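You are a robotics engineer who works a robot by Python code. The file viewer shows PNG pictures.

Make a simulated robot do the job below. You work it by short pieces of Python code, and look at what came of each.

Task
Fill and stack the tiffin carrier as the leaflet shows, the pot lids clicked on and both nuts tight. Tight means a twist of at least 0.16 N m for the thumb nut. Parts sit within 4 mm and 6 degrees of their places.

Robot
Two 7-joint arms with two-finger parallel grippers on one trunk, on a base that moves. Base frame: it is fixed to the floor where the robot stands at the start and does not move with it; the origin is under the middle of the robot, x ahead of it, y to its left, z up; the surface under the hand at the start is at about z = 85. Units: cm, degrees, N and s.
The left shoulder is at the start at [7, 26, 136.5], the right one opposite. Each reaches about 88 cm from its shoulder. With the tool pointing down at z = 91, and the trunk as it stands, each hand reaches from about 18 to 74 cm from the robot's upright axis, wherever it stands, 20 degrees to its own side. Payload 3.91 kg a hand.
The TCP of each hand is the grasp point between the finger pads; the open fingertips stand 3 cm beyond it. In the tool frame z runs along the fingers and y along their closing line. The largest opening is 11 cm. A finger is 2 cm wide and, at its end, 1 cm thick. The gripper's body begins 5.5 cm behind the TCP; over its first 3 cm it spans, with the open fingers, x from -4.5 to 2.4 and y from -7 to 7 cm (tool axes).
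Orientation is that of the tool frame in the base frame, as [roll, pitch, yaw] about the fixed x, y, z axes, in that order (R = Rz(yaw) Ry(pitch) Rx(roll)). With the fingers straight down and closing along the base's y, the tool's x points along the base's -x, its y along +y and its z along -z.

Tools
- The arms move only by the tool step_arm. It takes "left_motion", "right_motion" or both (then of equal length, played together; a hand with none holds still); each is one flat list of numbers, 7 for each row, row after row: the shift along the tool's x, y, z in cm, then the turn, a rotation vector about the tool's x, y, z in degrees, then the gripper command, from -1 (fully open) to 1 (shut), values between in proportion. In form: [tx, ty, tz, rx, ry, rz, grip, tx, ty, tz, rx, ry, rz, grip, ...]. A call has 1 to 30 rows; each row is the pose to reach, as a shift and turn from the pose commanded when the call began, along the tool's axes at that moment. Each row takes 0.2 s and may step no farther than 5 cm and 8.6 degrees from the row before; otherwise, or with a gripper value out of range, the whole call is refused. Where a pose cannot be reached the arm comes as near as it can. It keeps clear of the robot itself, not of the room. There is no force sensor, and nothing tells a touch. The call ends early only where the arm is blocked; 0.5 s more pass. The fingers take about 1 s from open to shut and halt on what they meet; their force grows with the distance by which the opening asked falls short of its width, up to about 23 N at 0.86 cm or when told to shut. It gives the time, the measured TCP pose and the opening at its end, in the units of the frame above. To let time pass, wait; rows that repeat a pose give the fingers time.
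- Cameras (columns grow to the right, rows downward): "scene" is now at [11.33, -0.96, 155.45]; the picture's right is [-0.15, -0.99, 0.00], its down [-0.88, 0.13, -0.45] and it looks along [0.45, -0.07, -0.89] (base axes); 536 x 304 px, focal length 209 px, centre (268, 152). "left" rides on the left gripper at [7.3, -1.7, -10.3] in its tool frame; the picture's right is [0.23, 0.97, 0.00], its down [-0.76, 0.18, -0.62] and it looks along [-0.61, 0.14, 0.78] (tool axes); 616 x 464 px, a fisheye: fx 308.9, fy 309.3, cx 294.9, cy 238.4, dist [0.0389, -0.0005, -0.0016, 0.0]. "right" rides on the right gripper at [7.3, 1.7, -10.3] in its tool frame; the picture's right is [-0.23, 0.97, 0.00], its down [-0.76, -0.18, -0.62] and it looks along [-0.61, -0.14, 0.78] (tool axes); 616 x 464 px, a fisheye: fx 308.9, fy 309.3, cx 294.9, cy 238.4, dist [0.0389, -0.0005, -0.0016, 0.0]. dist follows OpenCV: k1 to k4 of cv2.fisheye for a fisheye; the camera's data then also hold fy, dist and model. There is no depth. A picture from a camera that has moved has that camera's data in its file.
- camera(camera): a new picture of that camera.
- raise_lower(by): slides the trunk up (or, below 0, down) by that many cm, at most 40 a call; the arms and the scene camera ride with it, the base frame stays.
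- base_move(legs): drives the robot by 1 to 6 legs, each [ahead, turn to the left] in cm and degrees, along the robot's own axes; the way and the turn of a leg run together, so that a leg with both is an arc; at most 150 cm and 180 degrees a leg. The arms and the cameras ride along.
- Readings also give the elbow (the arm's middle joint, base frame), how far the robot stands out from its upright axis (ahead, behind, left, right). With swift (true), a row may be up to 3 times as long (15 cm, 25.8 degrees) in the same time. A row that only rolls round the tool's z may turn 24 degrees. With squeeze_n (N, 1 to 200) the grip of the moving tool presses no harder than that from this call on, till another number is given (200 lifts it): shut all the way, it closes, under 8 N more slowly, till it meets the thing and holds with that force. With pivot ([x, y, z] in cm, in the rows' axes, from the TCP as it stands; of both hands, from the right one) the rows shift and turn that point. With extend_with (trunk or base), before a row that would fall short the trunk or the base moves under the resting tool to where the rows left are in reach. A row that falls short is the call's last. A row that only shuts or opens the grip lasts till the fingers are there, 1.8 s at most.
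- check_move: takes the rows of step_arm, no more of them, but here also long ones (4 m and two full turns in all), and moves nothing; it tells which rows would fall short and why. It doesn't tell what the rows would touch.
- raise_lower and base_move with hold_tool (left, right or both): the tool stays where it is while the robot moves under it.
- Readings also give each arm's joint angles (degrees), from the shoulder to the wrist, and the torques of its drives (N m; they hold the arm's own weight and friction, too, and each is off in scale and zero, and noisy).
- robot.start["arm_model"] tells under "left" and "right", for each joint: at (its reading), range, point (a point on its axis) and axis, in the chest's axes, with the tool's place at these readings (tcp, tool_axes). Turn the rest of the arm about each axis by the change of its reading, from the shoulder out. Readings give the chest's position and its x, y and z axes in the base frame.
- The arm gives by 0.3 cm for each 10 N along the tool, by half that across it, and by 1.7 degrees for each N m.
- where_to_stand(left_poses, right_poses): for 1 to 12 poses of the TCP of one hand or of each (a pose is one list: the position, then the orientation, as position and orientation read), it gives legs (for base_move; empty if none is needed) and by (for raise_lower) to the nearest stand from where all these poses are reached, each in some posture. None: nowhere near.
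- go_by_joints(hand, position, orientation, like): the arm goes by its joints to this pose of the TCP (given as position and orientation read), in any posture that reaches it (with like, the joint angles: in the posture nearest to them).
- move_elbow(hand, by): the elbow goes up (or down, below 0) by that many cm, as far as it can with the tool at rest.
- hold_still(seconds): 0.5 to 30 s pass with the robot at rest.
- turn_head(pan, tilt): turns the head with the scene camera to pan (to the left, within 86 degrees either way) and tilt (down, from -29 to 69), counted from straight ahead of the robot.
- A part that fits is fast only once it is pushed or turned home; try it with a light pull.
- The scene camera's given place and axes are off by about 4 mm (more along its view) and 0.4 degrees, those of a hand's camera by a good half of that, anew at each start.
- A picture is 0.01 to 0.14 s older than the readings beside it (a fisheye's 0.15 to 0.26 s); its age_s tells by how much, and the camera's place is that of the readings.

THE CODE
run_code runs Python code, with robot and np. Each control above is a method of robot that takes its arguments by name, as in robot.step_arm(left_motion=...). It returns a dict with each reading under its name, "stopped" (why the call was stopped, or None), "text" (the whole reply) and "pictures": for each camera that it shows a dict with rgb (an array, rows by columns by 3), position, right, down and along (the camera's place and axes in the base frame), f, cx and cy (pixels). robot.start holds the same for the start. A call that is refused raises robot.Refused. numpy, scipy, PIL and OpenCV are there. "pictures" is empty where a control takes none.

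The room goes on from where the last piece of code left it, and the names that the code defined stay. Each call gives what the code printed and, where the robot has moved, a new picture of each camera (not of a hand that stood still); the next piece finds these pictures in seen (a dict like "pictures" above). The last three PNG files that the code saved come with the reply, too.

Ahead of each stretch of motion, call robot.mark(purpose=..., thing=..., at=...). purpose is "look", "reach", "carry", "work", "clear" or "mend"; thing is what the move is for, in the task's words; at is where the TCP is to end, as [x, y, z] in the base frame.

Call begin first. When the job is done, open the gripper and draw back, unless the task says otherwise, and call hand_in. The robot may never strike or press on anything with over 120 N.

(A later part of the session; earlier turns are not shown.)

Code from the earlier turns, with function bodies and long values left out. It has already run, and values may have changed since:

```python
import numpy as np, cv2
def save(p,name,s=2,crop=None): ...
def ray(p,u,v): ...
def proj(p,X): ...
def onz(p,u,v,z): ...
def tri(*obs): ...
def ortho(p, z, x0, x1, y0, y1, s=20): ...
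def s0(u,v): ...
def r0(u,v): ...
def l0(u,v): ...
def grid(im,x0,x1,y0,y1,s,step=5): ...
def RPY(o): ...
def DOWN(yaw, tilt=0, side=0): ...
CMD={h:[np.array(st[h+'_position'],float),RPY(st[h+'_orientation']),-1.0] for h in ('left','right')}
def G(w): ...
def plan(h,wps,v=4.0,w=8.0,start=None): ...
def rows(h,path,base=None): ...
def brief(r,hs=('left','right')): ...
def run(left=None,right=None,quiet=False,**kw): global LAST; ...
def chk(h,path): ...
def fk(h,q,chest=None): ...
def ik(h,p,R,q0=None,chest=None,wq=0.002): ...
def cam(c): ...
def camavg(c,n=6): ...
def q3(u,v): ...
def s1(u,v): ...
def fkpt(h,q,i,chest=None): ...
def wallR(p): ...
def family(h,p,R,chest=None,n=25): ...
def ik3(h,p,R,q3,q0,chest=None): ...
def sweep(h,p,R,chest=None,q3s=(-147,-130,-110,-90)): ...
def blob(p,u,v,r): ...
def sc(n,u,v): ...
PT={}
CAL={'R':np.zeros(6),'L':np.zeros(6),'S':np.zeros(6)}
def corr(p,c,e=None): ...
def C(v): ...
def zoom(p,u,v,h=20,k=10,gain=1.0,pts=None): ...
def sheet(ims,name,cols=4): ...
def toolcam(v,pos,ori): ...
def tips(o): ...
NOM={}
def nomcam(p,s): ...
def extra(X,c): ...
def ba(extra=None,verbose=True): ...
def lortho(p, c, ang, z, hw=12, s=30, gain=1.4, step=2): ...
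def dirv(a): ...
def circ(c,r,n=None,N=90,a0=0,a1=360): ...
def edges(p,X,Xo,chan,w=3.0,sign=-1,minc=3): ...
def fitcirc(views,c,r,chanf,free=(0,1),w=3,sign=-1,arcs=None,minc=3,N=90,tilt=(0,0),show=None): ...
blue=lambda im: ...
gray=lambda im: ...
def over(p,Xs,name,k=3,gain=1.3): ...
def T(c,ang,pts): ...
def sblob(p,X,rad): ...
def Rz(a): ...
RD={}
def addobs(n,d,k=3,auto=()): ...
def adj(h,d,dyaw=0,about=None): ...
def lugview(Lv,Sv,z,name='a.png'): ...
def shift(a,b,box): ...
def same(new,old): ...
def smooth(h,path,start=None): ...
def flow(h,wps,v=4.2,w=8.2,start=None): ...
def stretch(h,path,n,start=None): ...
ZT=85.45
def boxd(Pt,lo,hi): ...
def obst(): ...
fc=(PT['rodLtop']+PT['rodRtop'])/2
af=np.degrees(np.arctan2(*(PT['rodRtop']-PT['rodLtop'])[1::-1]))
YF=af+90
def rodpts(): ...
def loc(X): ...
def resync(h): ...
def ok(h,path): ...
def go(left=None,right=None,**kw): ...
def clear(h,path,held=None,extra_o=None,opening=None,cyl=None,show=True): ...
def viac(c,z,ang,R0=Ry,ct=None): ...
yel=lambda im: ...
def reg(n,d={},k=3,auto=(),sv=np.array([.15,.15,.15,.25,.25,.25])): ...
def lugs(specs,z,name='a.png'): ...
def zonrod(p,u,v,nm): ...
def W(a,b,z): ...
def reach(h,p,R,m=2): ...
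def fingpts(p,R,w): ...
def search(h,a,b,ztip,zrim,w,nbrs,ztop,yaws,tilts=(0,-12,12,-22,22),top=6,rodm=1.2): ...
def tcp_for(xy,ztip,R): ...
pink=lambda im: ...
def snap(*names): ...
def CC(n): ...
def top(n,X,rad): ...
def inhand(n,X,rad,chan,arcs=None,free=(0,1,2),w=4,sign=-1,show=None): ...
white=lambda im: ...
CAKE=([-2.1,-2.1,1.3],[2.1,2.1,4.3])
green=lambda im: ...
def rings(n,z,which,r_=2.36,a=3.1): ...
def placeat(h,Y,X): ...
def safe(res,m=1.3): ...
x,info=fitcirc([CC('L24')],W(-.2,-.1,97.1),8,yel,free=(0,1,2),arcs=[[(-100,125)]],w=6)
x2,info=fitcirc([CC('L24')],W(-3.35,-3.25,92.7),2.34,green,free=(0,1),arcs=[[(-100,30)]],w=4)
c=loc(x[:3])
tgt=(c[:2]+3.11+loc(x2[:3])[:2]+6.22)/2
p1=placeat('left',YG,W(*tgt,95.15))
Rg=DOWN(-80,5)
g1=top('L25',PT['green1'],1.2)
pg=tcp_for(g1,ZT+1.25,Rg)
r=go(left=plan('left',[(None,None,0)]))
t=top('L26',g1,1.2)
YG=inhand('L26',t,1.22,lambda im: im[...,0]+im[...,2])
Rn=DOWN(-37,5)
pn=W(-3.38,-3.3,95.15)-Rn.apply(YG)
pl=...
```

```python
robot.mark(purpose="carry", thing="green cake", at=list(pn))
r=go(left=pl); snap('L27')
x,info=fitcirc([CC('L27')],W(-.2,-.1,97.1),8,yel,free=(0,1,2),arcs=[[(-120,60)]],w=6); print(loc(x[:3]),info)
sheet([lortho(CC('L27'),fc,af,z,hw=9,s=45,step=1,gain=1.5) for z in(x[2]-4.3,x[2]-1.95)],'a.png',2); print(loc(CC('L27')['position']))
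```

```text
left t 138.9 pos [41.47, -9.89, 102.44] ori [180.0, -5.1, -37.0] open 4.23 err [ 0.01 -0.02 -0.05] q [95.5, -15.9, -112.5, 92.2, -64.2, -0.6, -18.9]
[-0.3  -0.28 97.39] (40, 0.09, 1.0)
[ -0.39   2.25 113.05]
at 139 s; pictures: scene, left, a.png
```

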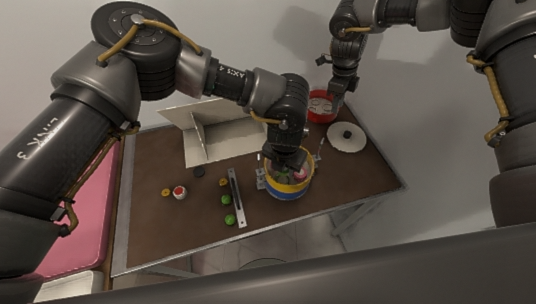

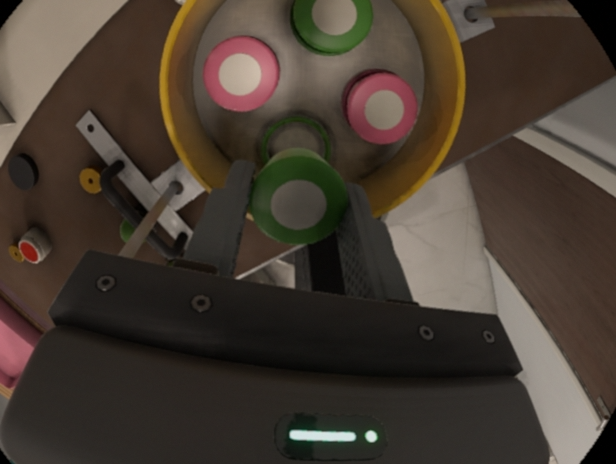

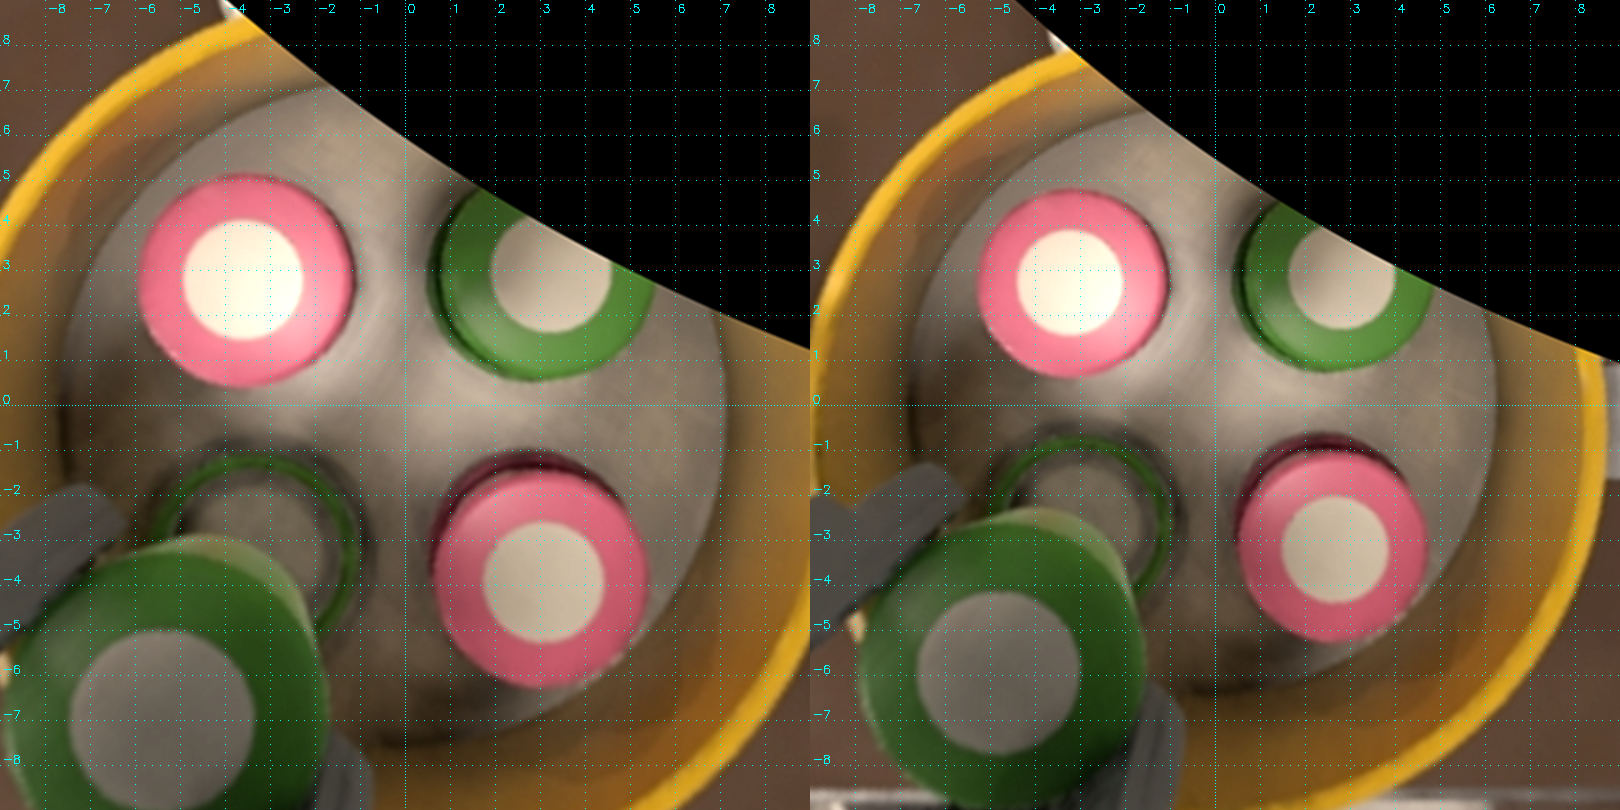

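```python
p1=placeat('left',YG,W(-3.38,-3.4,95.25))
go(left=flow('left',[(p1+[0,0,2.2],),(p1,None,None,1.1)],v=2))
robot.mark(purpose="clear", thing="green cake", at=list(p1+[0,0,8]))
go(left=plan('left',[(None,None,5.1)]))
def stack(zt): return {'tiers':np.vstack([circ([*fc[:2],z],8,N=60) for z in np.arange(zt,86,-1.)])}
for y in(-170,-160,-150,-140,-70,110):
  for t in(0,-6,6):
    R=DOWN(y,t); p=tcp_for(PT['potR'],ZT+1.0,R); res=clear('left',[(p+[0,0,d],R,G(5)) for d in(0,3,6,9,13,18)],extra_o=stack(97.2),show=False)
    print(y,t,{k:v[:2] for k,v in res.items() if v[0]<4},reach('left',p,R))
```

```text
left t 140.6 pos [41.39, -9.9, 96.39] ori [-180.0, -5.2, -36.7] open 4.23 err [ 0.03 -0.01 -0.2 ] q [85.5, -16.3, -114.2, 85.6, -64.6, -7.3, -24.7]
left t 141.4 pos [41.3, -9.97, 96.46] ori [-180.0, -5.2, -36.7] open 5.13 err [-0.06 -0.08 -0.13] q [85.6, -16.3, -114.1, 85.8, -64.7, -7.3, -24.5]
-170 0 {'stand': (0.0, 'back'), 'ribs': (1.6, 'back'), 'tiers': (1.2, 'body')} None
-170 -6 {'stand': (1.2, 'back'), 'ribs': (2.9, 'back'), 'tiers': (0.2, 'body')} (np.float64(-5.4), array([  77.,  -28., -140.,   34.,  -52.,   20.,  177.]))
-170 6 {'stand': (0.0, 'wrist'), 'ribs': (0.5, 'back'), 'tiers': (1.6, 'cam')} None
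-160 0 {'stand': (0.0, 'back'), 'ribs': (1.2, 'back'), 'tiers': (1.3, 'cam')} None
-160 -6 {'stand': (0.8, 'back'), 'ribs': (2.5, 'back'), 'tiers': (0.4, 'body')} (np.float64(-7.2), array([  75.,  -30., -140.,   28.,  -55.,   22., -177.]))
-160 6 {'stand': (0.0, 'wrist'), 'ribs': (0.2, 'back'), 'tiers': (1.6, 'cam')} None
-150 0 {'stand': (0.0, 'back'), 'ribs': (1.4, 'back'), 'tiers': (1.1, 'cam')} None
-150 -6 {'stand': (0.7, 'back'), 'ribs': (2.4, 'back'), 'tiers': (0.2, 'body')} None
-150 6 {'stand': (0.0, 'wrist'), 'ribs': (1.2, 'back'), 'tiers': (1.6, 'cam')} None
-140 0 {'stand': (0.0, 'back'), 'ribs': (1.9, 'body'), 'tiers': (0.8, 'body')} None
-140 -6 {'stand': (0.8, 'back'), 'ribs': (2.3, 'fing'), 'tiers': (0.0, 'body')} None
-140 6 {'stand': (0.0, 'wrist'), 'ribs': (1.0, 'body'), 'tiers': (1.6, 'body')} None
-70 0 {'stand': (1.7, 'cam'), 'ribs': (1.4, 'fing'), 'tiers': (0.0, 'fing')} None
-70 -6 {'stand': (1.2, 'wrist'), 'ribs': (1.4, 'fing'), 'tiers': (0.0, 'fing')} None
-70 6 {'stand': (2.0, 'body'), 'ribs': (1.4, 'fing'), 'tiers': (0.0, 'fing')} (np.float64(0.5), array([  75.,  -22., -125.,   33.,  -55.,   16.,  -94.]))
110 0 {'stand': (1.4, 'body'), 'ribs': (1.4, 'fing'), 'tiers': (0.0, 'fing')} None
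110 -6 {'stand': (1.6, 'body'), 'ribs': (1.4, 'fing'), 'tiers': (0.0, 'fing')} (np.float64(0.5), array([  75.,  -23., -125.,   33.,  -55.,   16.,   86.]))
110 6 {'stand': (1.0, 'body'), 'ribs': (1.4, 'fing'), 'tiers': (0.0, 'fing')} None
at 141 s; pictures: scene, left
```

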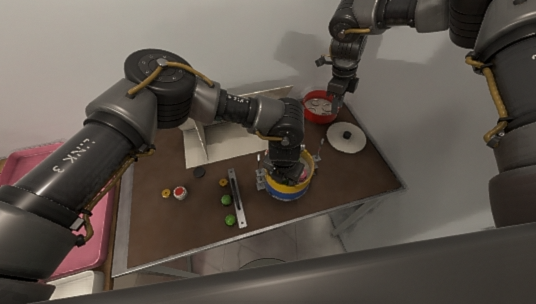

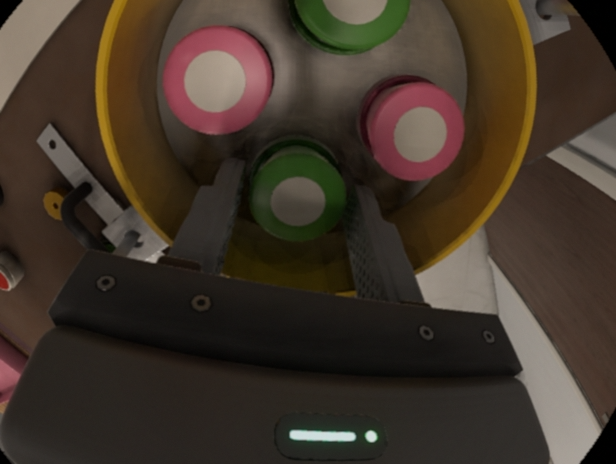

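```python
def toolortho(v,p,R,plane,off,hw=16,s=25,cz=-12):
    t=(np.arange(int(2*hw*s))+.5)/s-hw; A,B=np.meshgrid(t,t)
    Y=np.stack([A,np.full_like(A,off),B+cz],-1) if plane=='xz' else np.stack([np.full_like(A,off),A,B+cz],-1)
    X=p+R.apply(Y.reshape(-1,3)).reshape(Y.shape); pc=C(v)
    uv=proj(pc,X).astype(np.float32); im=np.clip(cv2.remap(pc['rgb'],uv[...,0],uv[...,1],cv2.INTER_CUBIC).astype(float)*1.8,0,255).astype(np.uint8)
    for k in np.arange(-hw,hw,2):
        i=int((k+hw)*s); im[::6,i]=(0,255,255); im[i,::6]=(0,255,255); cv2.putText(im,'%g'%k,(i+2,12),0,.4,(0,255,255),1); cv2.putText(im,'%g'%(k+cz),(2,i-2),0,.4,(0,255,255),1)
    print(v,'cam in tool',R.inv().apply(pc['position']-p).round(0))
    return im
def ps(v,h): return np.array(RD[v][h+'_position']),RPY(RD[v][h+'_orientation'])
sheet([toolortho('S7',*ps('S7','right'),'xz',0),toolortho('S17',*ps('S17','left'),'xz',0),toolortho('S21',*ps('S21','left'),'xz',0),toolortho('S3',np.array([68.9,-1.9,117]),DOWN(8,5),'yz',-4.5)],'a.png',2)
```

```text
S7 cam in tool [-16. -42. -40.]
S17 cam in tool [ 15.  41. -45.]
S21 cam in tool [ 44.  28. -60.]
S3 cam in tool [-53.  -9. -44.]
at 141 s; pictures: a.png
```

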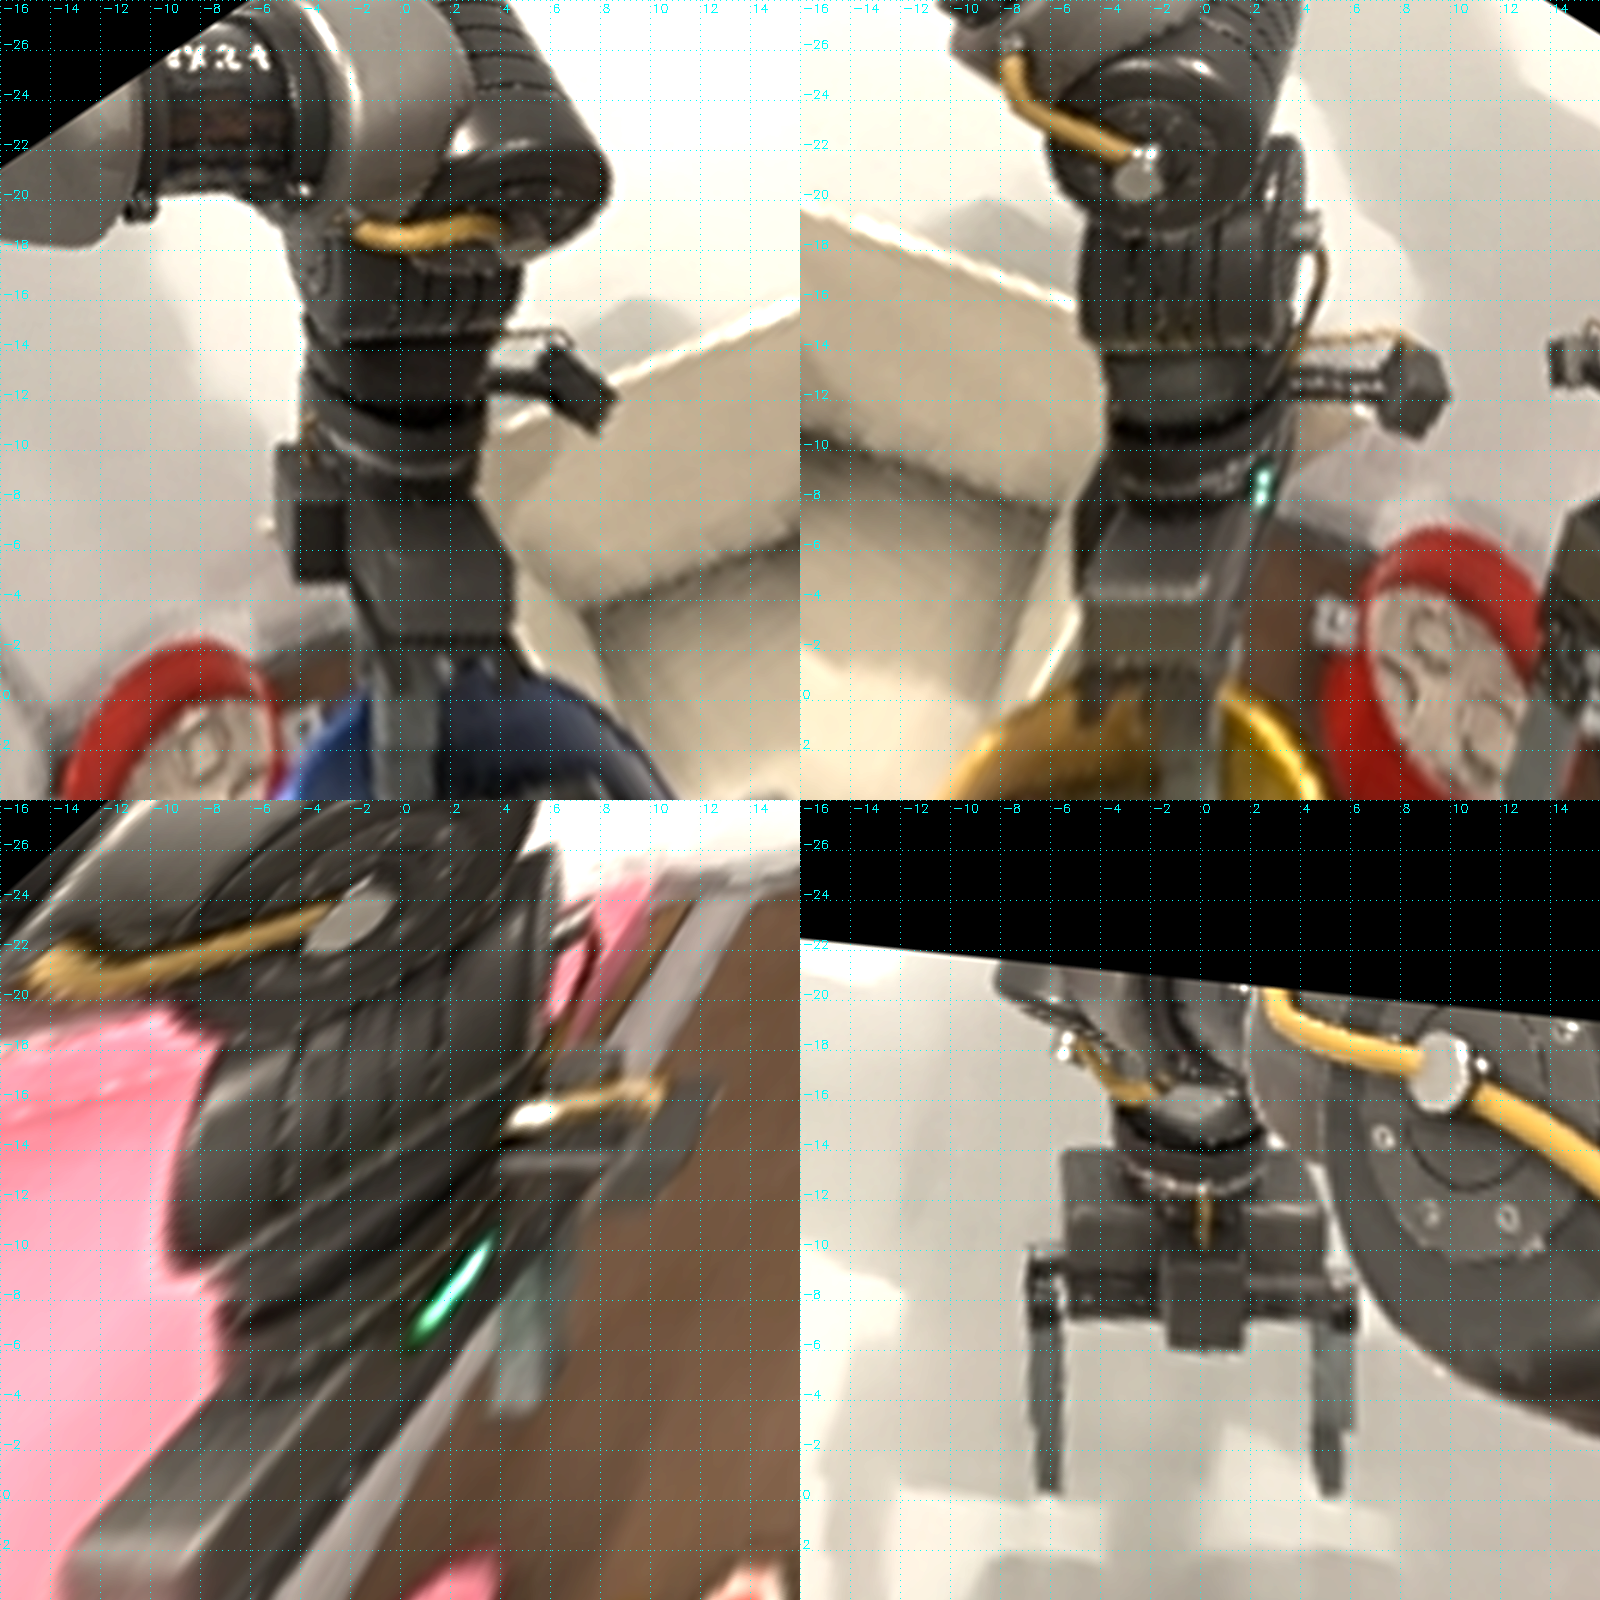

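```python
def cyld(Y,r,z0,z1): return np.hypot(np.maximum(np.hypot(Y[:,0],Y[:,1])-r,0),np.maximum(np.maximum(z0-Y[:,2],Y[:,2]-z1),0))
O0=obst()
def clear(h,path,held=None,extra_o=None,opening=None,cyl=None,show=True,only=None):
    O=dict(O0); O.update(extra_o or {}); s=1 if h=='right' else -1; res={}
    for i,(p,R,g) in enumerate(path):
        w=(opening if opening is not None else (1-g)*5.5)/2; hw=max(5.4,w+1.6); M=R.as_matrix()
        for n,X in O.items():
            if only and n not in only: continue
            Y=(X-p)@M; Ya=Y.copy(); Ya[:,1]=abs(Ya[:,1])
            d={'fing':min(boxd(Ya,[-1,w,0],[1,w+1,3]).min(),boxd(Ya,[-1,w,-5.5],[1,w+1.45,.2]).min()),
               'body':boxd(Y,[-2.4,-hw,-11.3],[2.4,hw,-5.5]).min(),'back':boxd(Y,[-4.6,-1.8,-10],[0,1.8,-5.7]).min(),
               'cam':min(boxd(Y,[5.7,1.7*s-1.9,-14.5],[9.6,1.7*s+1.9,-9.6]).min(),boxd(Y,[2,-2,-14.5],[6,2,-12]).min()),
               'wrist':min(cyld(Y,3.9,-14,-11).min(),cyld(Y,5.3,-22,-14).min(),cyld(Y,6.5,-32,-22).min())}
            if held: d['held']=boxd(Y,*held).min()
            if cyl:
                c=p+R.apply(cyl[0]); d['cyl']=cyld(X-c,cyl[1],-cyl[2],0).min()
            k=min(d,key=d.get)
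            if n not in res or d[k]<res[n][0]: res[n]=(round(float(d[k]),1),k,i)
    if show: print(h,len(path),{n:v for n,v in res.items() if v[0]<6})
    return res
O0['ribs']=np.vstack([O0['ribs']]+[np.linspace(np.array([61,-9.1,86])+t*np.array([7.7,1.5,19.3]),np.array([61,-9.1,86])+t*np.array([7.7,1.5,19.3])+(1-t)*np.array([17.5,2.5,0]),10) for t in np.linspace(0,1,15)])
def stack(zt): 
    X=np.vstack([circ([*fc[:2],z],8,N=160) for z in np.arange(zt,86,-.7)]); return {'tiers':X[np.linalg.norm(X[:,:2]-PT['potR'][:2],axis=1)<13]}
for zt in(97.2,102.3):
  out=[]; so=stack(zt)
  for y in np.arange(-180,180,6):
    for t in(0,8,-8,16,-16,24,-24,32,-32,40,-40,48):
        R=DOWN(y,t); p=tcp_for(PT['potR'],ZT+1.0,R)+.2*dirv(21); res=clear('left',[(p,R,G(4.7))],extra_o=so,show=False,only=('tiers','stand','ribs','rodL','rodR'))
        m=min(res['tiers'][0]*(2 if res['tiers'][1]=='fing' else 1),res['stand'][0]-.7,res['ribs'][0],res['rodL'][0],res['rodR'][0])
        if m>=.6: out.append((m,y,t,{k:v[:2] for k,v in res.items() if v[0]<2.5},p,R))
  out.sort(key=lambda o:-o[0]); print('stack',zt,len(out))
  for o in out[:22]:
      a=reach('left',o[4],o[5]); b=reach('right',o[4],o[5]); print(o[:4],'L',a and a[0],'R',b and b[0])
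```

```text
stack 97.2 2
(1.0, np.int64(-78), 48, {'ribs': (1.4, 'fing'), 'tiers': (0.5, 'fing')}) L 32.8 R None
(0.9, np.int64(120), 48, {'stand': (2.3, 'wrist'), 'ribs': (0.9, 'fing'), 'tiers': (0.5, 'fing')}) L None R 7.0
stack 102.3 2
(1.0, np.int64(-78), 48, {'ribs': (1.4, 'fing'), 'tiers': (0.5, 'fing')}) L 32.8 R None
(0.9, np.int64(120), 48, {'stand': (2.3, 'wrist'), 'ribs': (0.9, 'fing'), 'tiers': (0.5, 'fing')}) L None R 7.0
at 141 s; pictures: none, as the robot has not moved
```

```python
def sideview(p,X,hw=3.5,s=100,gain=1.6):
    d=np.r_[(X-p['position'])[:2],0]; d/=np.linalg.norm(d); e=np.array([d[1],-d[0],0])
    t=(np.arange(int(2*hw*s))+.5)/s-hw; A,B=np.meshgrid(t,-t); Q=X+A[...,None]*e+B[...,None]*np.array([0,0,1.])
    uv=proj(p,Q).astype(np.float32); im=np.clip(cv2.remap(p['rgb'],uv[...,0],uv[...,1],cv2.INTER_CUBIC).astype(float)*gain,0,255).astype(np.uint8)
    for k in np.arange(-3,3.1,.5):
        i=int((k+hw)*s); im[::6,i]=(0,255,255); im[i,::6]=(0,255,255); cv2.putText(im,'%g'%k,(i+2,12),0,.4,(0,255,255),1); cv2.putText(im,'%g'%(X[2]-k),(2,i-2),0,.4,(0,255,255),1)
    v=X-p['position']; print('elev',np.degrees(np.arctan2(-v[2],np.linalg.norm(v[:2]))).round(1),'dist',np.linalg.norm(v).round(1)); return im
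sheet([sideview(C('R7'),np.r_[PT['potR'][:2],87]),sideview(C('L5'),np.r_[PT['potL'][:2],87])],'a.png',2)
reg('R20',dict(knob=(1117,396),rodRtop=(236,860)),sv=np.full(6,1e-3))
cr=np.array([77.63,-34.8,91.16]); red=lambda im: im[...,0]-im[...,1]
sheet([lortho(C('R1'),cr,af,86.9,hw=12,s=35,step=1,gain=1.5),lortho(C('R1'),cr,af,90.43,hw=12,s=35,step=1,gain=1.5)],'b.png',2)
for y in(-90,-84,-78,-72):
  for t in(36,40,44,48):
    R=DOWN(y,t); p=tcp_for(PT['potR'],ZT+1.3,R)+.2*dirv(21); res=clear('left',[(p,R,G(4.7))],extra_o=stack(102.3),show=False)
    print(y,t,{k:v[:2] for k,v in res.items() if v[0]<4})
```

```text
elev 49.9 dist 12.2
elev 37.5 dist 20.9
R20 [ 0.  0.  0. -0.  0. -0.] res [0.5, 1.9]
-90 36 {'stand': (0.0, 'wrist'), 'ribs': (1.4, 'fing'), 'tiers': (0.4, 'fing')}
-90 40 {'stand': (0.0, 'wrist'), 'ribs': (1.4, 'fing'), 'tiers': (0.4, 'fing')}
-90 44 {'stand': (0.0, 'wrist'), 'ribs': (1.4, 'fing'), 'tiers': (0.5, 'fing')}
-90 48 {'stand': (0.0, 'wrist'), 'ribs': (1.3, 'fing'), 'tiers': (0.5, 'fing')}
-84 36 {'stand': (0.2, 'wrist'), 'ribs': (1.5, 'fing'), 'tiers': (0.4, 'body')}
-84 40 {'stand': (0.2, 'wrist'), 'ribs': (1.5, 'fing'), 'tiers': (0.5, 'fing')}
-84 44 {'stand': (0.2, 'wrist'), 'ribs': (1.5, 'fing'), 'tiers': (0.5, 'fing')}
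-84 48 {'stand': (0.6, 'wrist'), 'ribs': (1.5, 'fing'), 'tiers': (0.5, 'fing')}
-78 36 {'stand': (2.1, 'wrist'), 'ribs': (1.5, 'fing'), 'tiers': (0.0, 'body')}
-78 40 {'stand': (2.3, 'wrist'), 'ribs': (1.5, 'fing'), 'tiers': (0.1, 'body')}
-78 44 {'stand': (2.5, 'wrist'), 'ribs': (1.5, 'fing'), 'tiers': (0.5, 'fing')}
-78 48 {'stand': (2.9, 'wrist'), 'ribs': (1.5, 'fing'), 'tiers': (0.5, 'fing')}
-72 36 {'stand': (3.9, 'wrist'), 'ribs': (1.5, 'fing'), 'tiers': (0.0, 'body')}
-72 40 {'ribs': (1.5, 'fing'), 'tiers': (0.0, 'body')}
-72 44 {'ribs': (1.5, 'fing'), 'tiers': (0.0, 'body')}
-72 48 {'ribs': (1.5, 'fing'), 'tiers': (0.1, 'body')}
at 141 s; pictures: a.png, b.png
```

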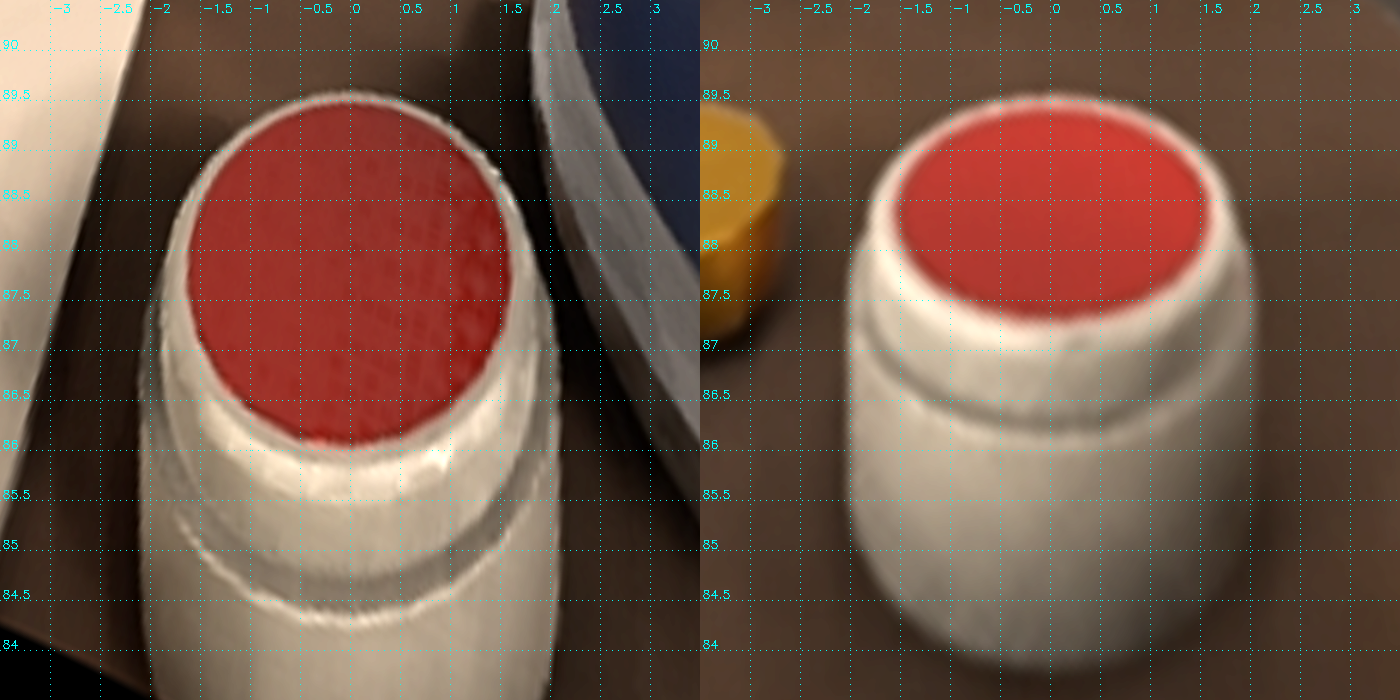

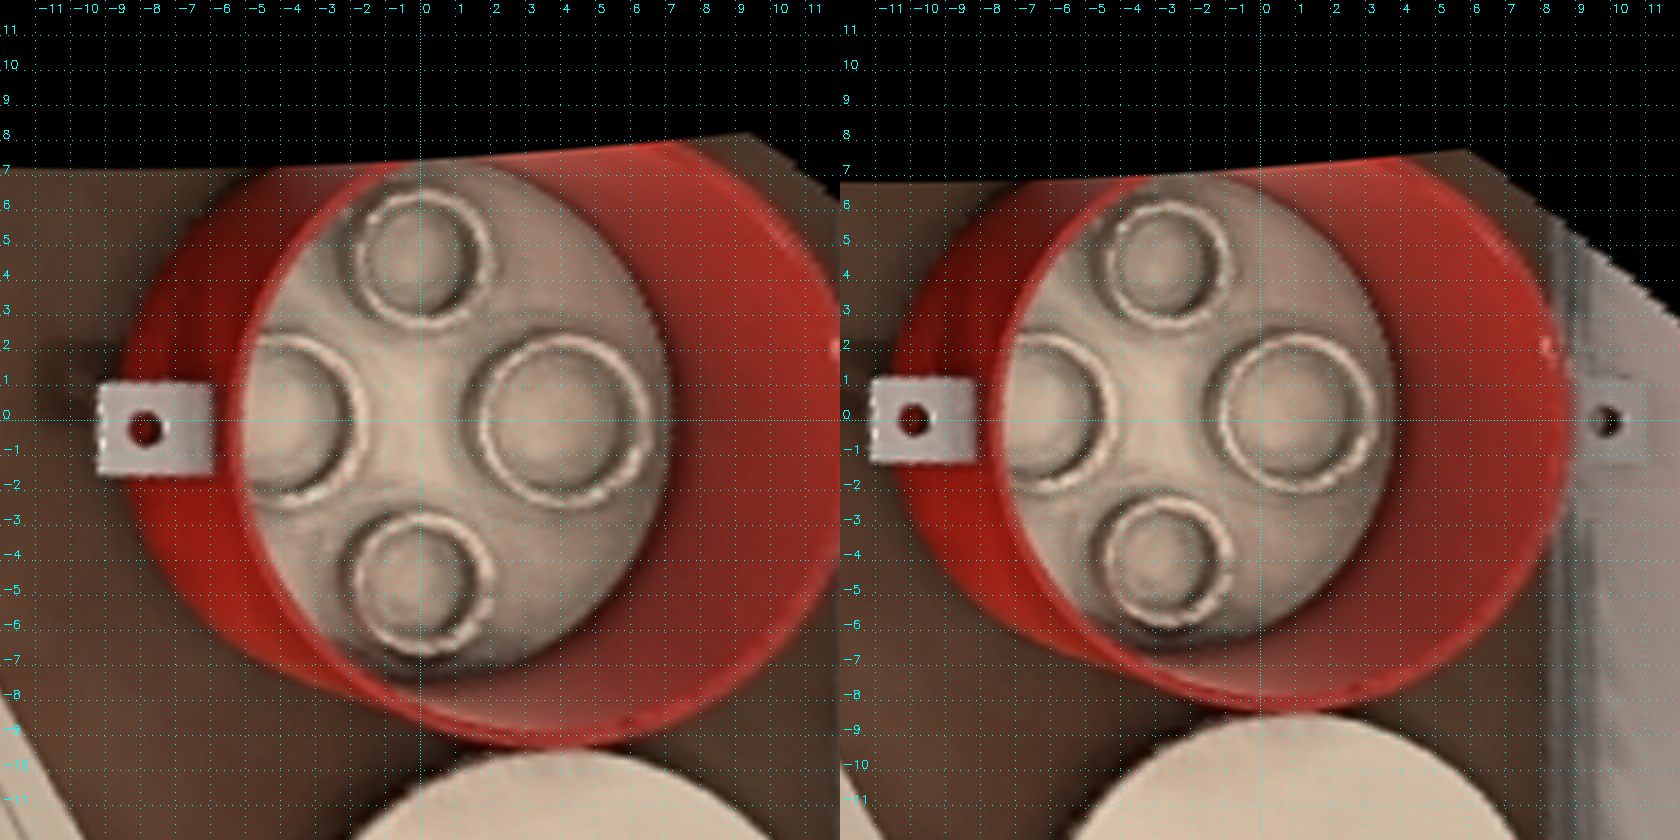

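```python
apr=YF+180+40; Rr=DOWN(apr+90,25)
prd=np.r_[cr[:2],90.6]+7.87*dirv(apr)-0.5*dirv(apr+90); print(prd,Rr.as_euler('xyz',degrees=True))
pr=flow('right',[([65,-35,104],DOWN(10,8)),(prd+[-1,.5,8],DOWN(apr+90+8,23)),(prd+[0,0,5.5],Rr)],v=3)
clear('right',pr+[(prd,Rr,G(3))])
crt=Rr.inv().apply(cr-prd)
def viar(c,z,ang=0): return viac(c,z,ang,Rr,crt)
pc_=flow('right',[(prd+[0,0,1.5],Rr,None,1.5),viar(cr+[-1,0,0],98),viar([66,-34],106),viar([56,-30],113.5),viar([47,-19],114.3),viar(fc,113.5),viar(fc,109.3)+(None,2)],start=(prd,Rr,1.),v=3.8)
clear('right',pc_,cyl=(crt,8,5.7),opening=.5); clear('right',pc_[:-9],cyl=(crt,11,1.2),opening=.5)
print(ok('right',pr+[(prd,Rr,1.)]+pc_+plan('right',[viar(fc,102.3)],start=pc_[-1])))
for nm,p in[('pick',prd),('mid',viar([56,-30],113.5)[0]),('top',viar(fc,113.5)[0])]: print(nm); sweep('right',p,Rr)
p1=CMD['left'][0].copy()
pl=flow('left',[(p1+[0,0,3],None,None,2),(p1+[0,0,15.5],DOWN(-42,8)),([45,8,112.5],DOWN(-68,28),4.8),([47,13,112.5],DOWN(-80,38))])
clear('left',pl); print(ok('left',pl))
tc=corr(NOM['L'],CAL['L']); print(proj(tc,pl[-1][1].inv().apply(PT['rodLtop']-pl[-1][0])))
```

```text
[ 71.99534889 -40.31702881  90.6       ] [-180.          -25.          -41.96905197]
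right 17 {'wallR': (3.6, 'cam', 16)}
right 22 {'rodL': (1.8, 'cyl', 18), 'rodR': (1.1, 'cyl', 12), 'wallR': (3.6, 'cam', 0), 'wallB': (1.2, 'cyl', 0)}
right 13 {'rodR': (4.9, 'cyl', 10), 'stand': (4.2, 'cyl', 12), 'wallR': (3.1, 'cyl', 1), 'wallB': (0.0, 'cyl', 1)}
right hand would fall short: row 26, 27, 28, 29, 30 (row 26: the arm would meet the other arm; short by 2.0 cm and 0.0 degrees; the last pose is in reach with the trunk moved by -25.0 cm; with extend_with the robot looks for a place from which the rows are in reach)
False
pick
   q3 -147 ok [ 43. -33. 127.] wall 21 [  79.   13. -147.   34.  -37.   12.   -2.]
   q3 -130 ok [ 43. -33. 125.] wall 21 [  76.   14. -130.   28.  -45.    5.  -17.]
   q3 -110 ok [ 42. -33. 124.] wall 21 [  72.   15. -110.   22.  -50.   -6.  -33.]
   q3 -90 ok [ 42. -34. 123.] wall 20 [ 69.  16. -90.  20. -51. -19. -48.]
mid
   q3 -147 ok [ 36. -43. 154.] wall 12 [ 125.   29. -147.  123.  -57.  -13.   34.]
   q3 -130 ok [ 36. -47. 149.] wall 8 [ 117.   37. -130.  122.  -73.  -15.   32.]
   q3 -110 NO [ 36. -50. 143.] wall 5 [ 105.   43. -110.  122.  -89.  -17.   31.]
   q3 -90 NO [ 36. -50. 137.] wall 5 [  92.   44.  -90.  121. -103.  -20.   30.]
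top
   q3 -147 ok [ 35. -15. 160.] wall 39 [ 134.  -14. -147.  140.  -39.  -11.   79.]
   q3 -130 ok [ 40. -23. 155.] wall 31 [ 123.   -1. -130.  140.  -65.   -9.   82.]
   q3 -110 NO [ 43. -28. 147.] wall 26 [ 108.    8. -110.  141.  -90.   -5.   84.]
   q3 -90 NO [ 45. -30. 138.] wall 24 [  92.   11.  -90.  143. -114.   -1.   84.]
left 14 {'rodL': (1.5, 'body', 0)}
True
[400.60086639  35.96123558]
at 141 s; pictures: scene
```

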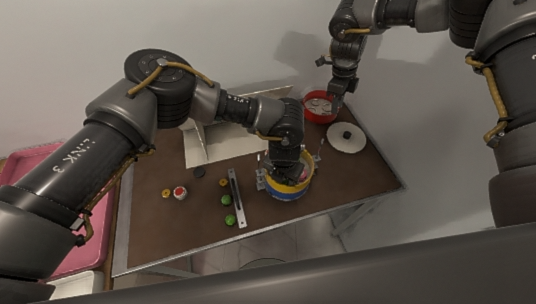

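```python
def worst(h,path,step=2):
    o=[]
    for p,R,g in path[::step]:
        y=R.as_euler('xyz',degrees=True)[2]; w=[]
        for q3 in(-147,-135,-125,-115,-105,-95,-85):
            q,okk=ik3(h,p,R,q3,[90,25,q3,90,-60,0,-y])
            if okk: w.append(wallR(fkpt(h,q,3)))
        o.append(round(min(w)) if w else None)
    print('worst wall',o)
pc_=flow('right',[(prd+[0,0,1.5],Rr,None,1.5),viar(cr+[-1.5,.5,0],96.5),viar([66,-27.5],100,-5),viar([58,-21],106,-8),viar([55.5,-18.5],113.6,-6),viar([48,-14],114.4,-1),viar(fc,113.5),viar(fc,109.3)+(None,2)],start=(prd,Rr,1.),v=3.8)
clear('right',pc_,cyl=(crt,8,5.7),opening=.5,extra_o={'tiers':np.vstack([circ([*fc[:2],97.2],8),circ([*PT['rodRtop'][:2],96.5],1.7)])}); worst('right',pc_)
lugL=Rr.inv().apply(np.r_[PT['redL'][:2],90.4]-prd); clear('right',pc_[:-8],cyl=(lugL,1.8,.5),opening=.5)
worst('right',pr)
```

```text
right 23 {'rodL': (1.8, 'cyl', 19), 'rodR': (1.3, 'cyl', 15), 'stand': (1.8, 'cyl', 13), 'wallR': (3.6, 'cam', 0), 'wallB': (1.2, 'cyl', 0), 'tiers': (2.3, 'cyl', 10)}
worst wall [20, 16, 12, 11, 12, 14, 18, 20, 24, 29, 29, 29]
right 15 {'rodR': (1.6, 'back', 10), 'stand': (4.0, 'cyl', 6), 'wallR': (3.6, 'cam', 0)}
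worst wall [15, 13, 11, 10, 10, 11, 13, 15]
at 141 s; pictures: none, as the robot has not moved
```

```python
pr=flow('right',[([68,-33,103.5],DOWN(12,4)),(prd+[0,1,8],DOWN(apr+90+10,20)),(prd+[0,0,5.5],Rr)],v=3); worst('right',pr); safe(clear('right',pr))
robot.mark(purpose="reach", thing="red tier", at=list(prd))
r=go(left=stretch('left',pl,len(pr)),right=pr); print(r['right_elbow'],wallR(r['right_elbow']))
snap('R21','L28','S24')
x,info=fitcirc([CC('R21')],cr,8,red,free=(0,1,2),arcs=[[(-110,110)]],w=7,show='b.png'); print(x,info)
sheet([lortho(CC('R21'),cr,af,z,hw=12,s=35,step=1,gain=1.5) for z in(86.9,90.43)],'a.png',2)
reg('S24',auto=['nutA','nutB','barnear','barfar'])
sheet([lortho(C('S24'),fc,af,z,hw=9,s=35,step=1,gain=1.5) for z in(92.85,95.2)],'c.png',2)
```

```text
worst wall [15, 15, 16, 16, 15, 15, 15, 16]
right 15 {'wallR': (3.7, 'cam', 14)}
left t 144.9 pos [47.05, 13.05, 112.47] ori [179.7, -38.1, -79.7] open 4.9 err [ 0.05  0.05 -0.03] q [94.7, 45.2, -104.0, 121.7, -41.2, 0.4, -94.6]
right t 144.9 pos [71.79, -40.35, 95.95] ori [-179.9, -25.2, -42.2] open 2.95 err [-0.21 -0.03 -0.15] q [80.6, 22.3, -112.6, 41.6, -55.4, -10.0, -23.7]
[42.58, -38.09, 129.04] 15.930970239999997
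[ 77.63  -34.509  91.373   8.      0.      0.   ] (80, 0.1, 1.0)
S24 [ 0.01 -0.   -0.04  0.01 -0.01 -0.02] res [0.1, 0.1, 0.1, 0.1]
at 145 s; pictures: scene, right, left, b.png, a.png, c.png
```

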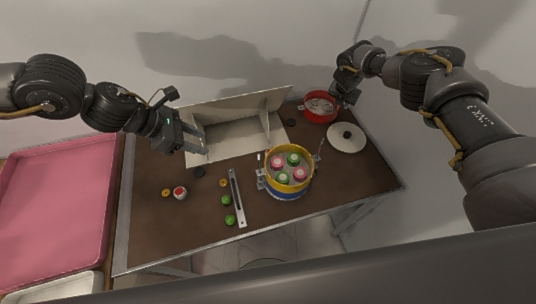

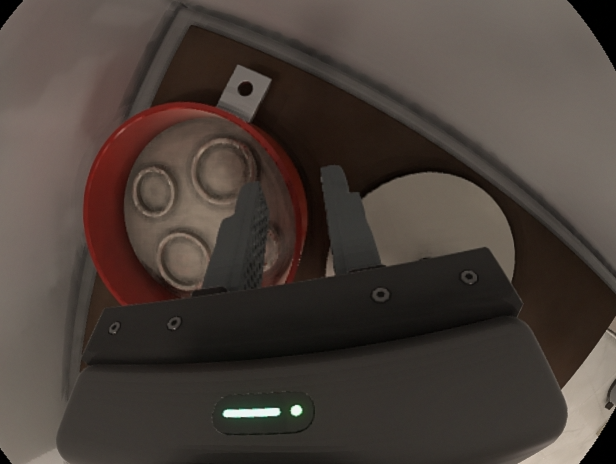

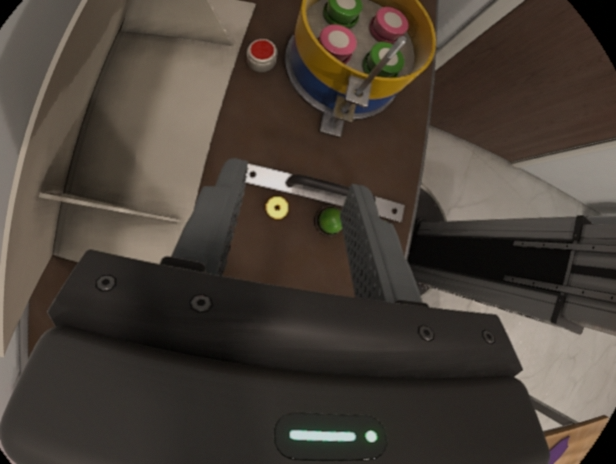

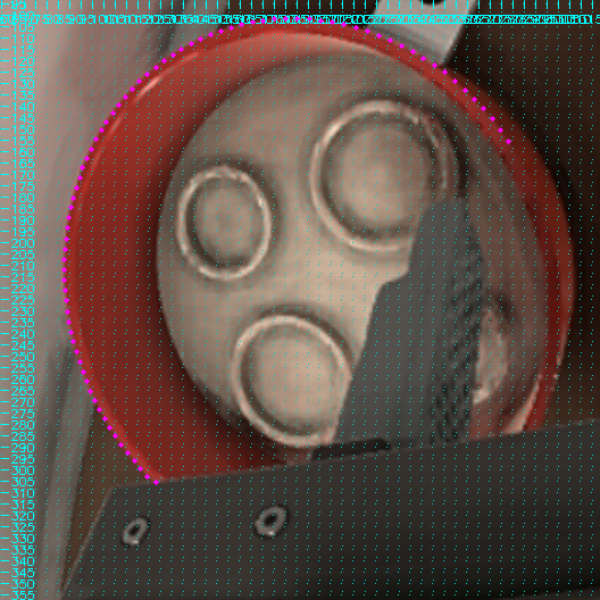

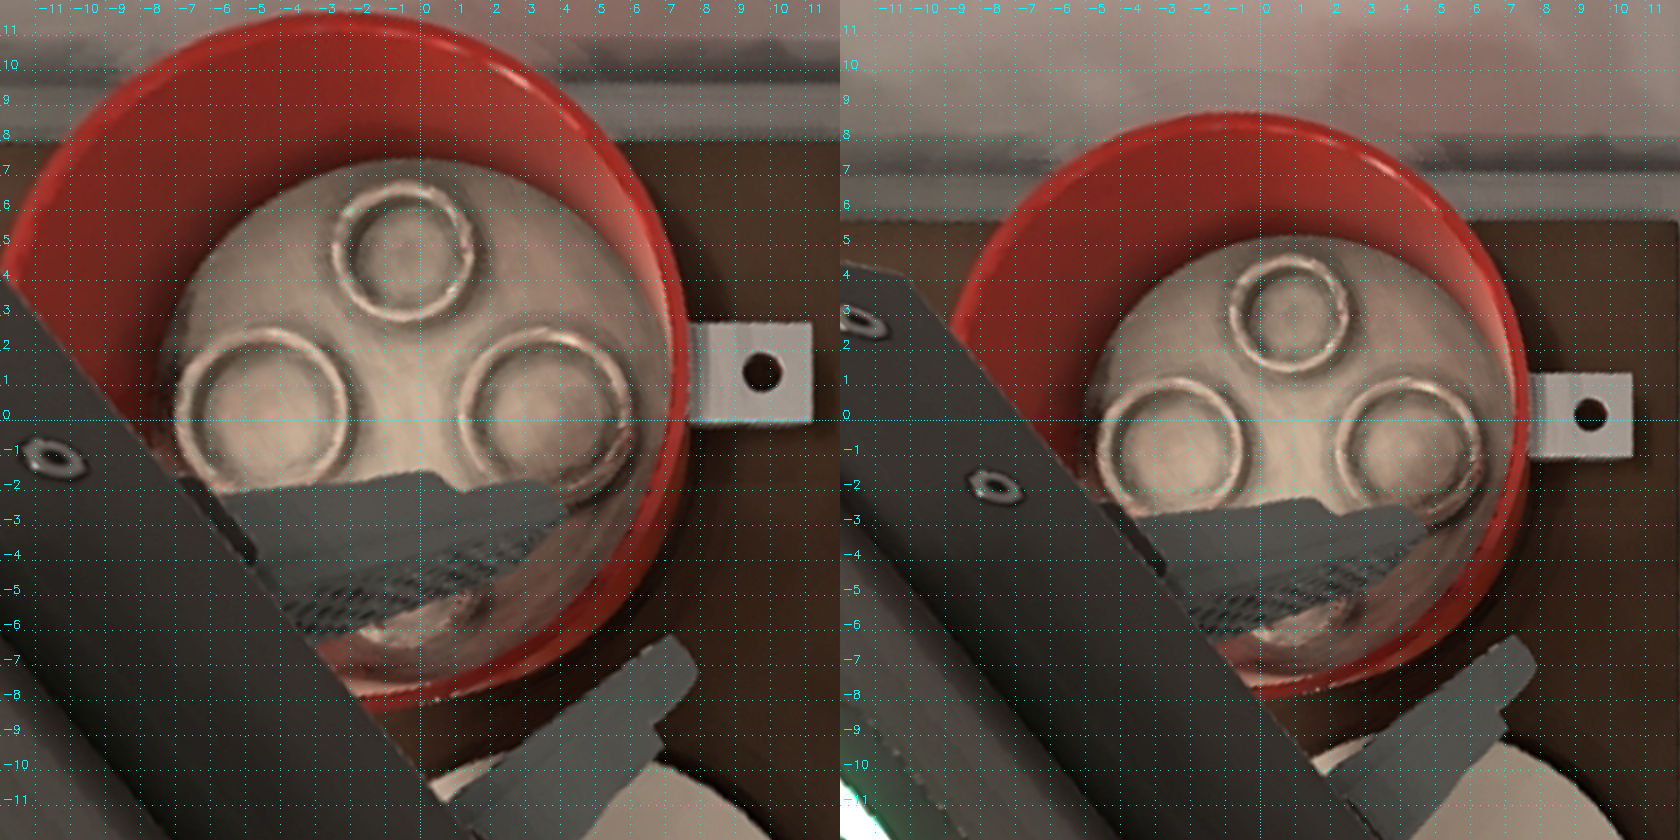

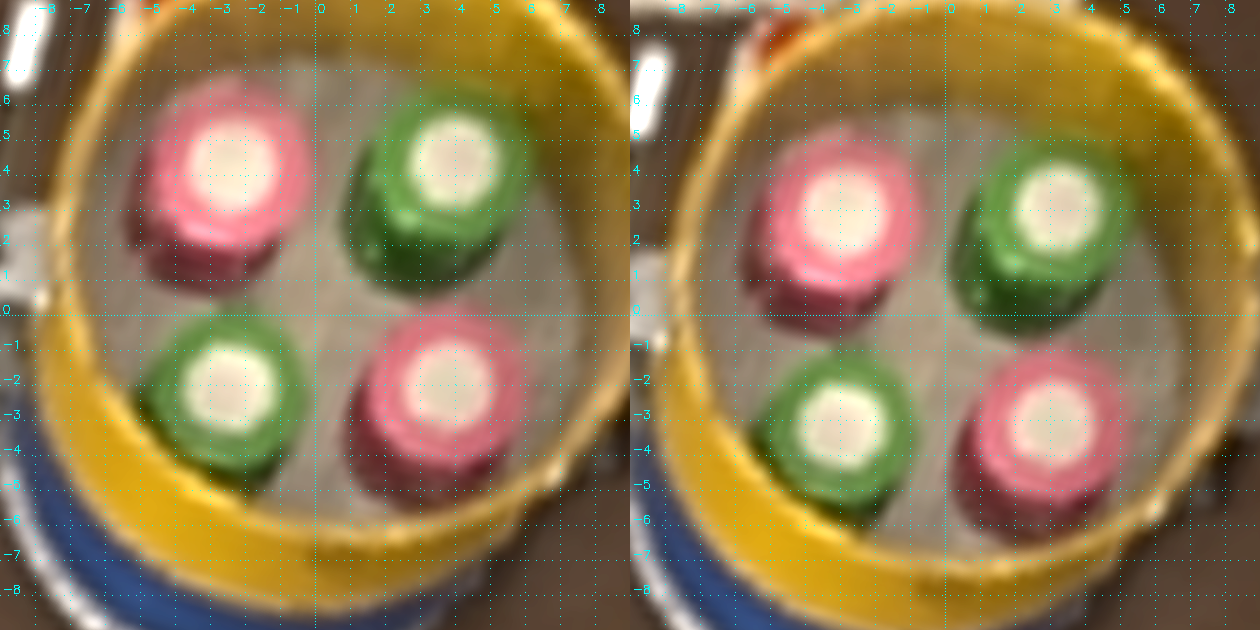

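```python
cr=np.array([77.63,-34.5,91.35]); prd=np.r_[cr[:2],90.75]+7.87*dirv(apr)-0.5*dirv(apr+90)
go(right=flow('right',[(prd,Rr,3)],v=2.2),quiet=True)
r=go(right=plan('right',[(None,None,0)]),squeeze_n=200)
snap('R22'); p=CC('R22')
x,info=fitcirc([p],cr,8,red,free=(0,1,2),arcs=[[(-100,80)]],w=9); print(x,info)
sheet([lortho(p,x,af,z,hw=12,s=35,step=1,gain=1.5) for z in(x[2]-4.25,x[2]-.73)],'a.png',2)
```

```text
right t 147.0 pos [72.03, -40.09, 90.76] ori [-180.0, -25.2, -42.0] open 0.51 err [ 0.03 -0.07  0.01] q [73.8, 16.1, -114.3, 26.9, -49.8, -4.9, -28.2]
[ 77.341 -34.455  91.329   8.      0.      0.   ] (90, 0.1, 1.0)
at 147 s; pictures: scene, right, a.png
```

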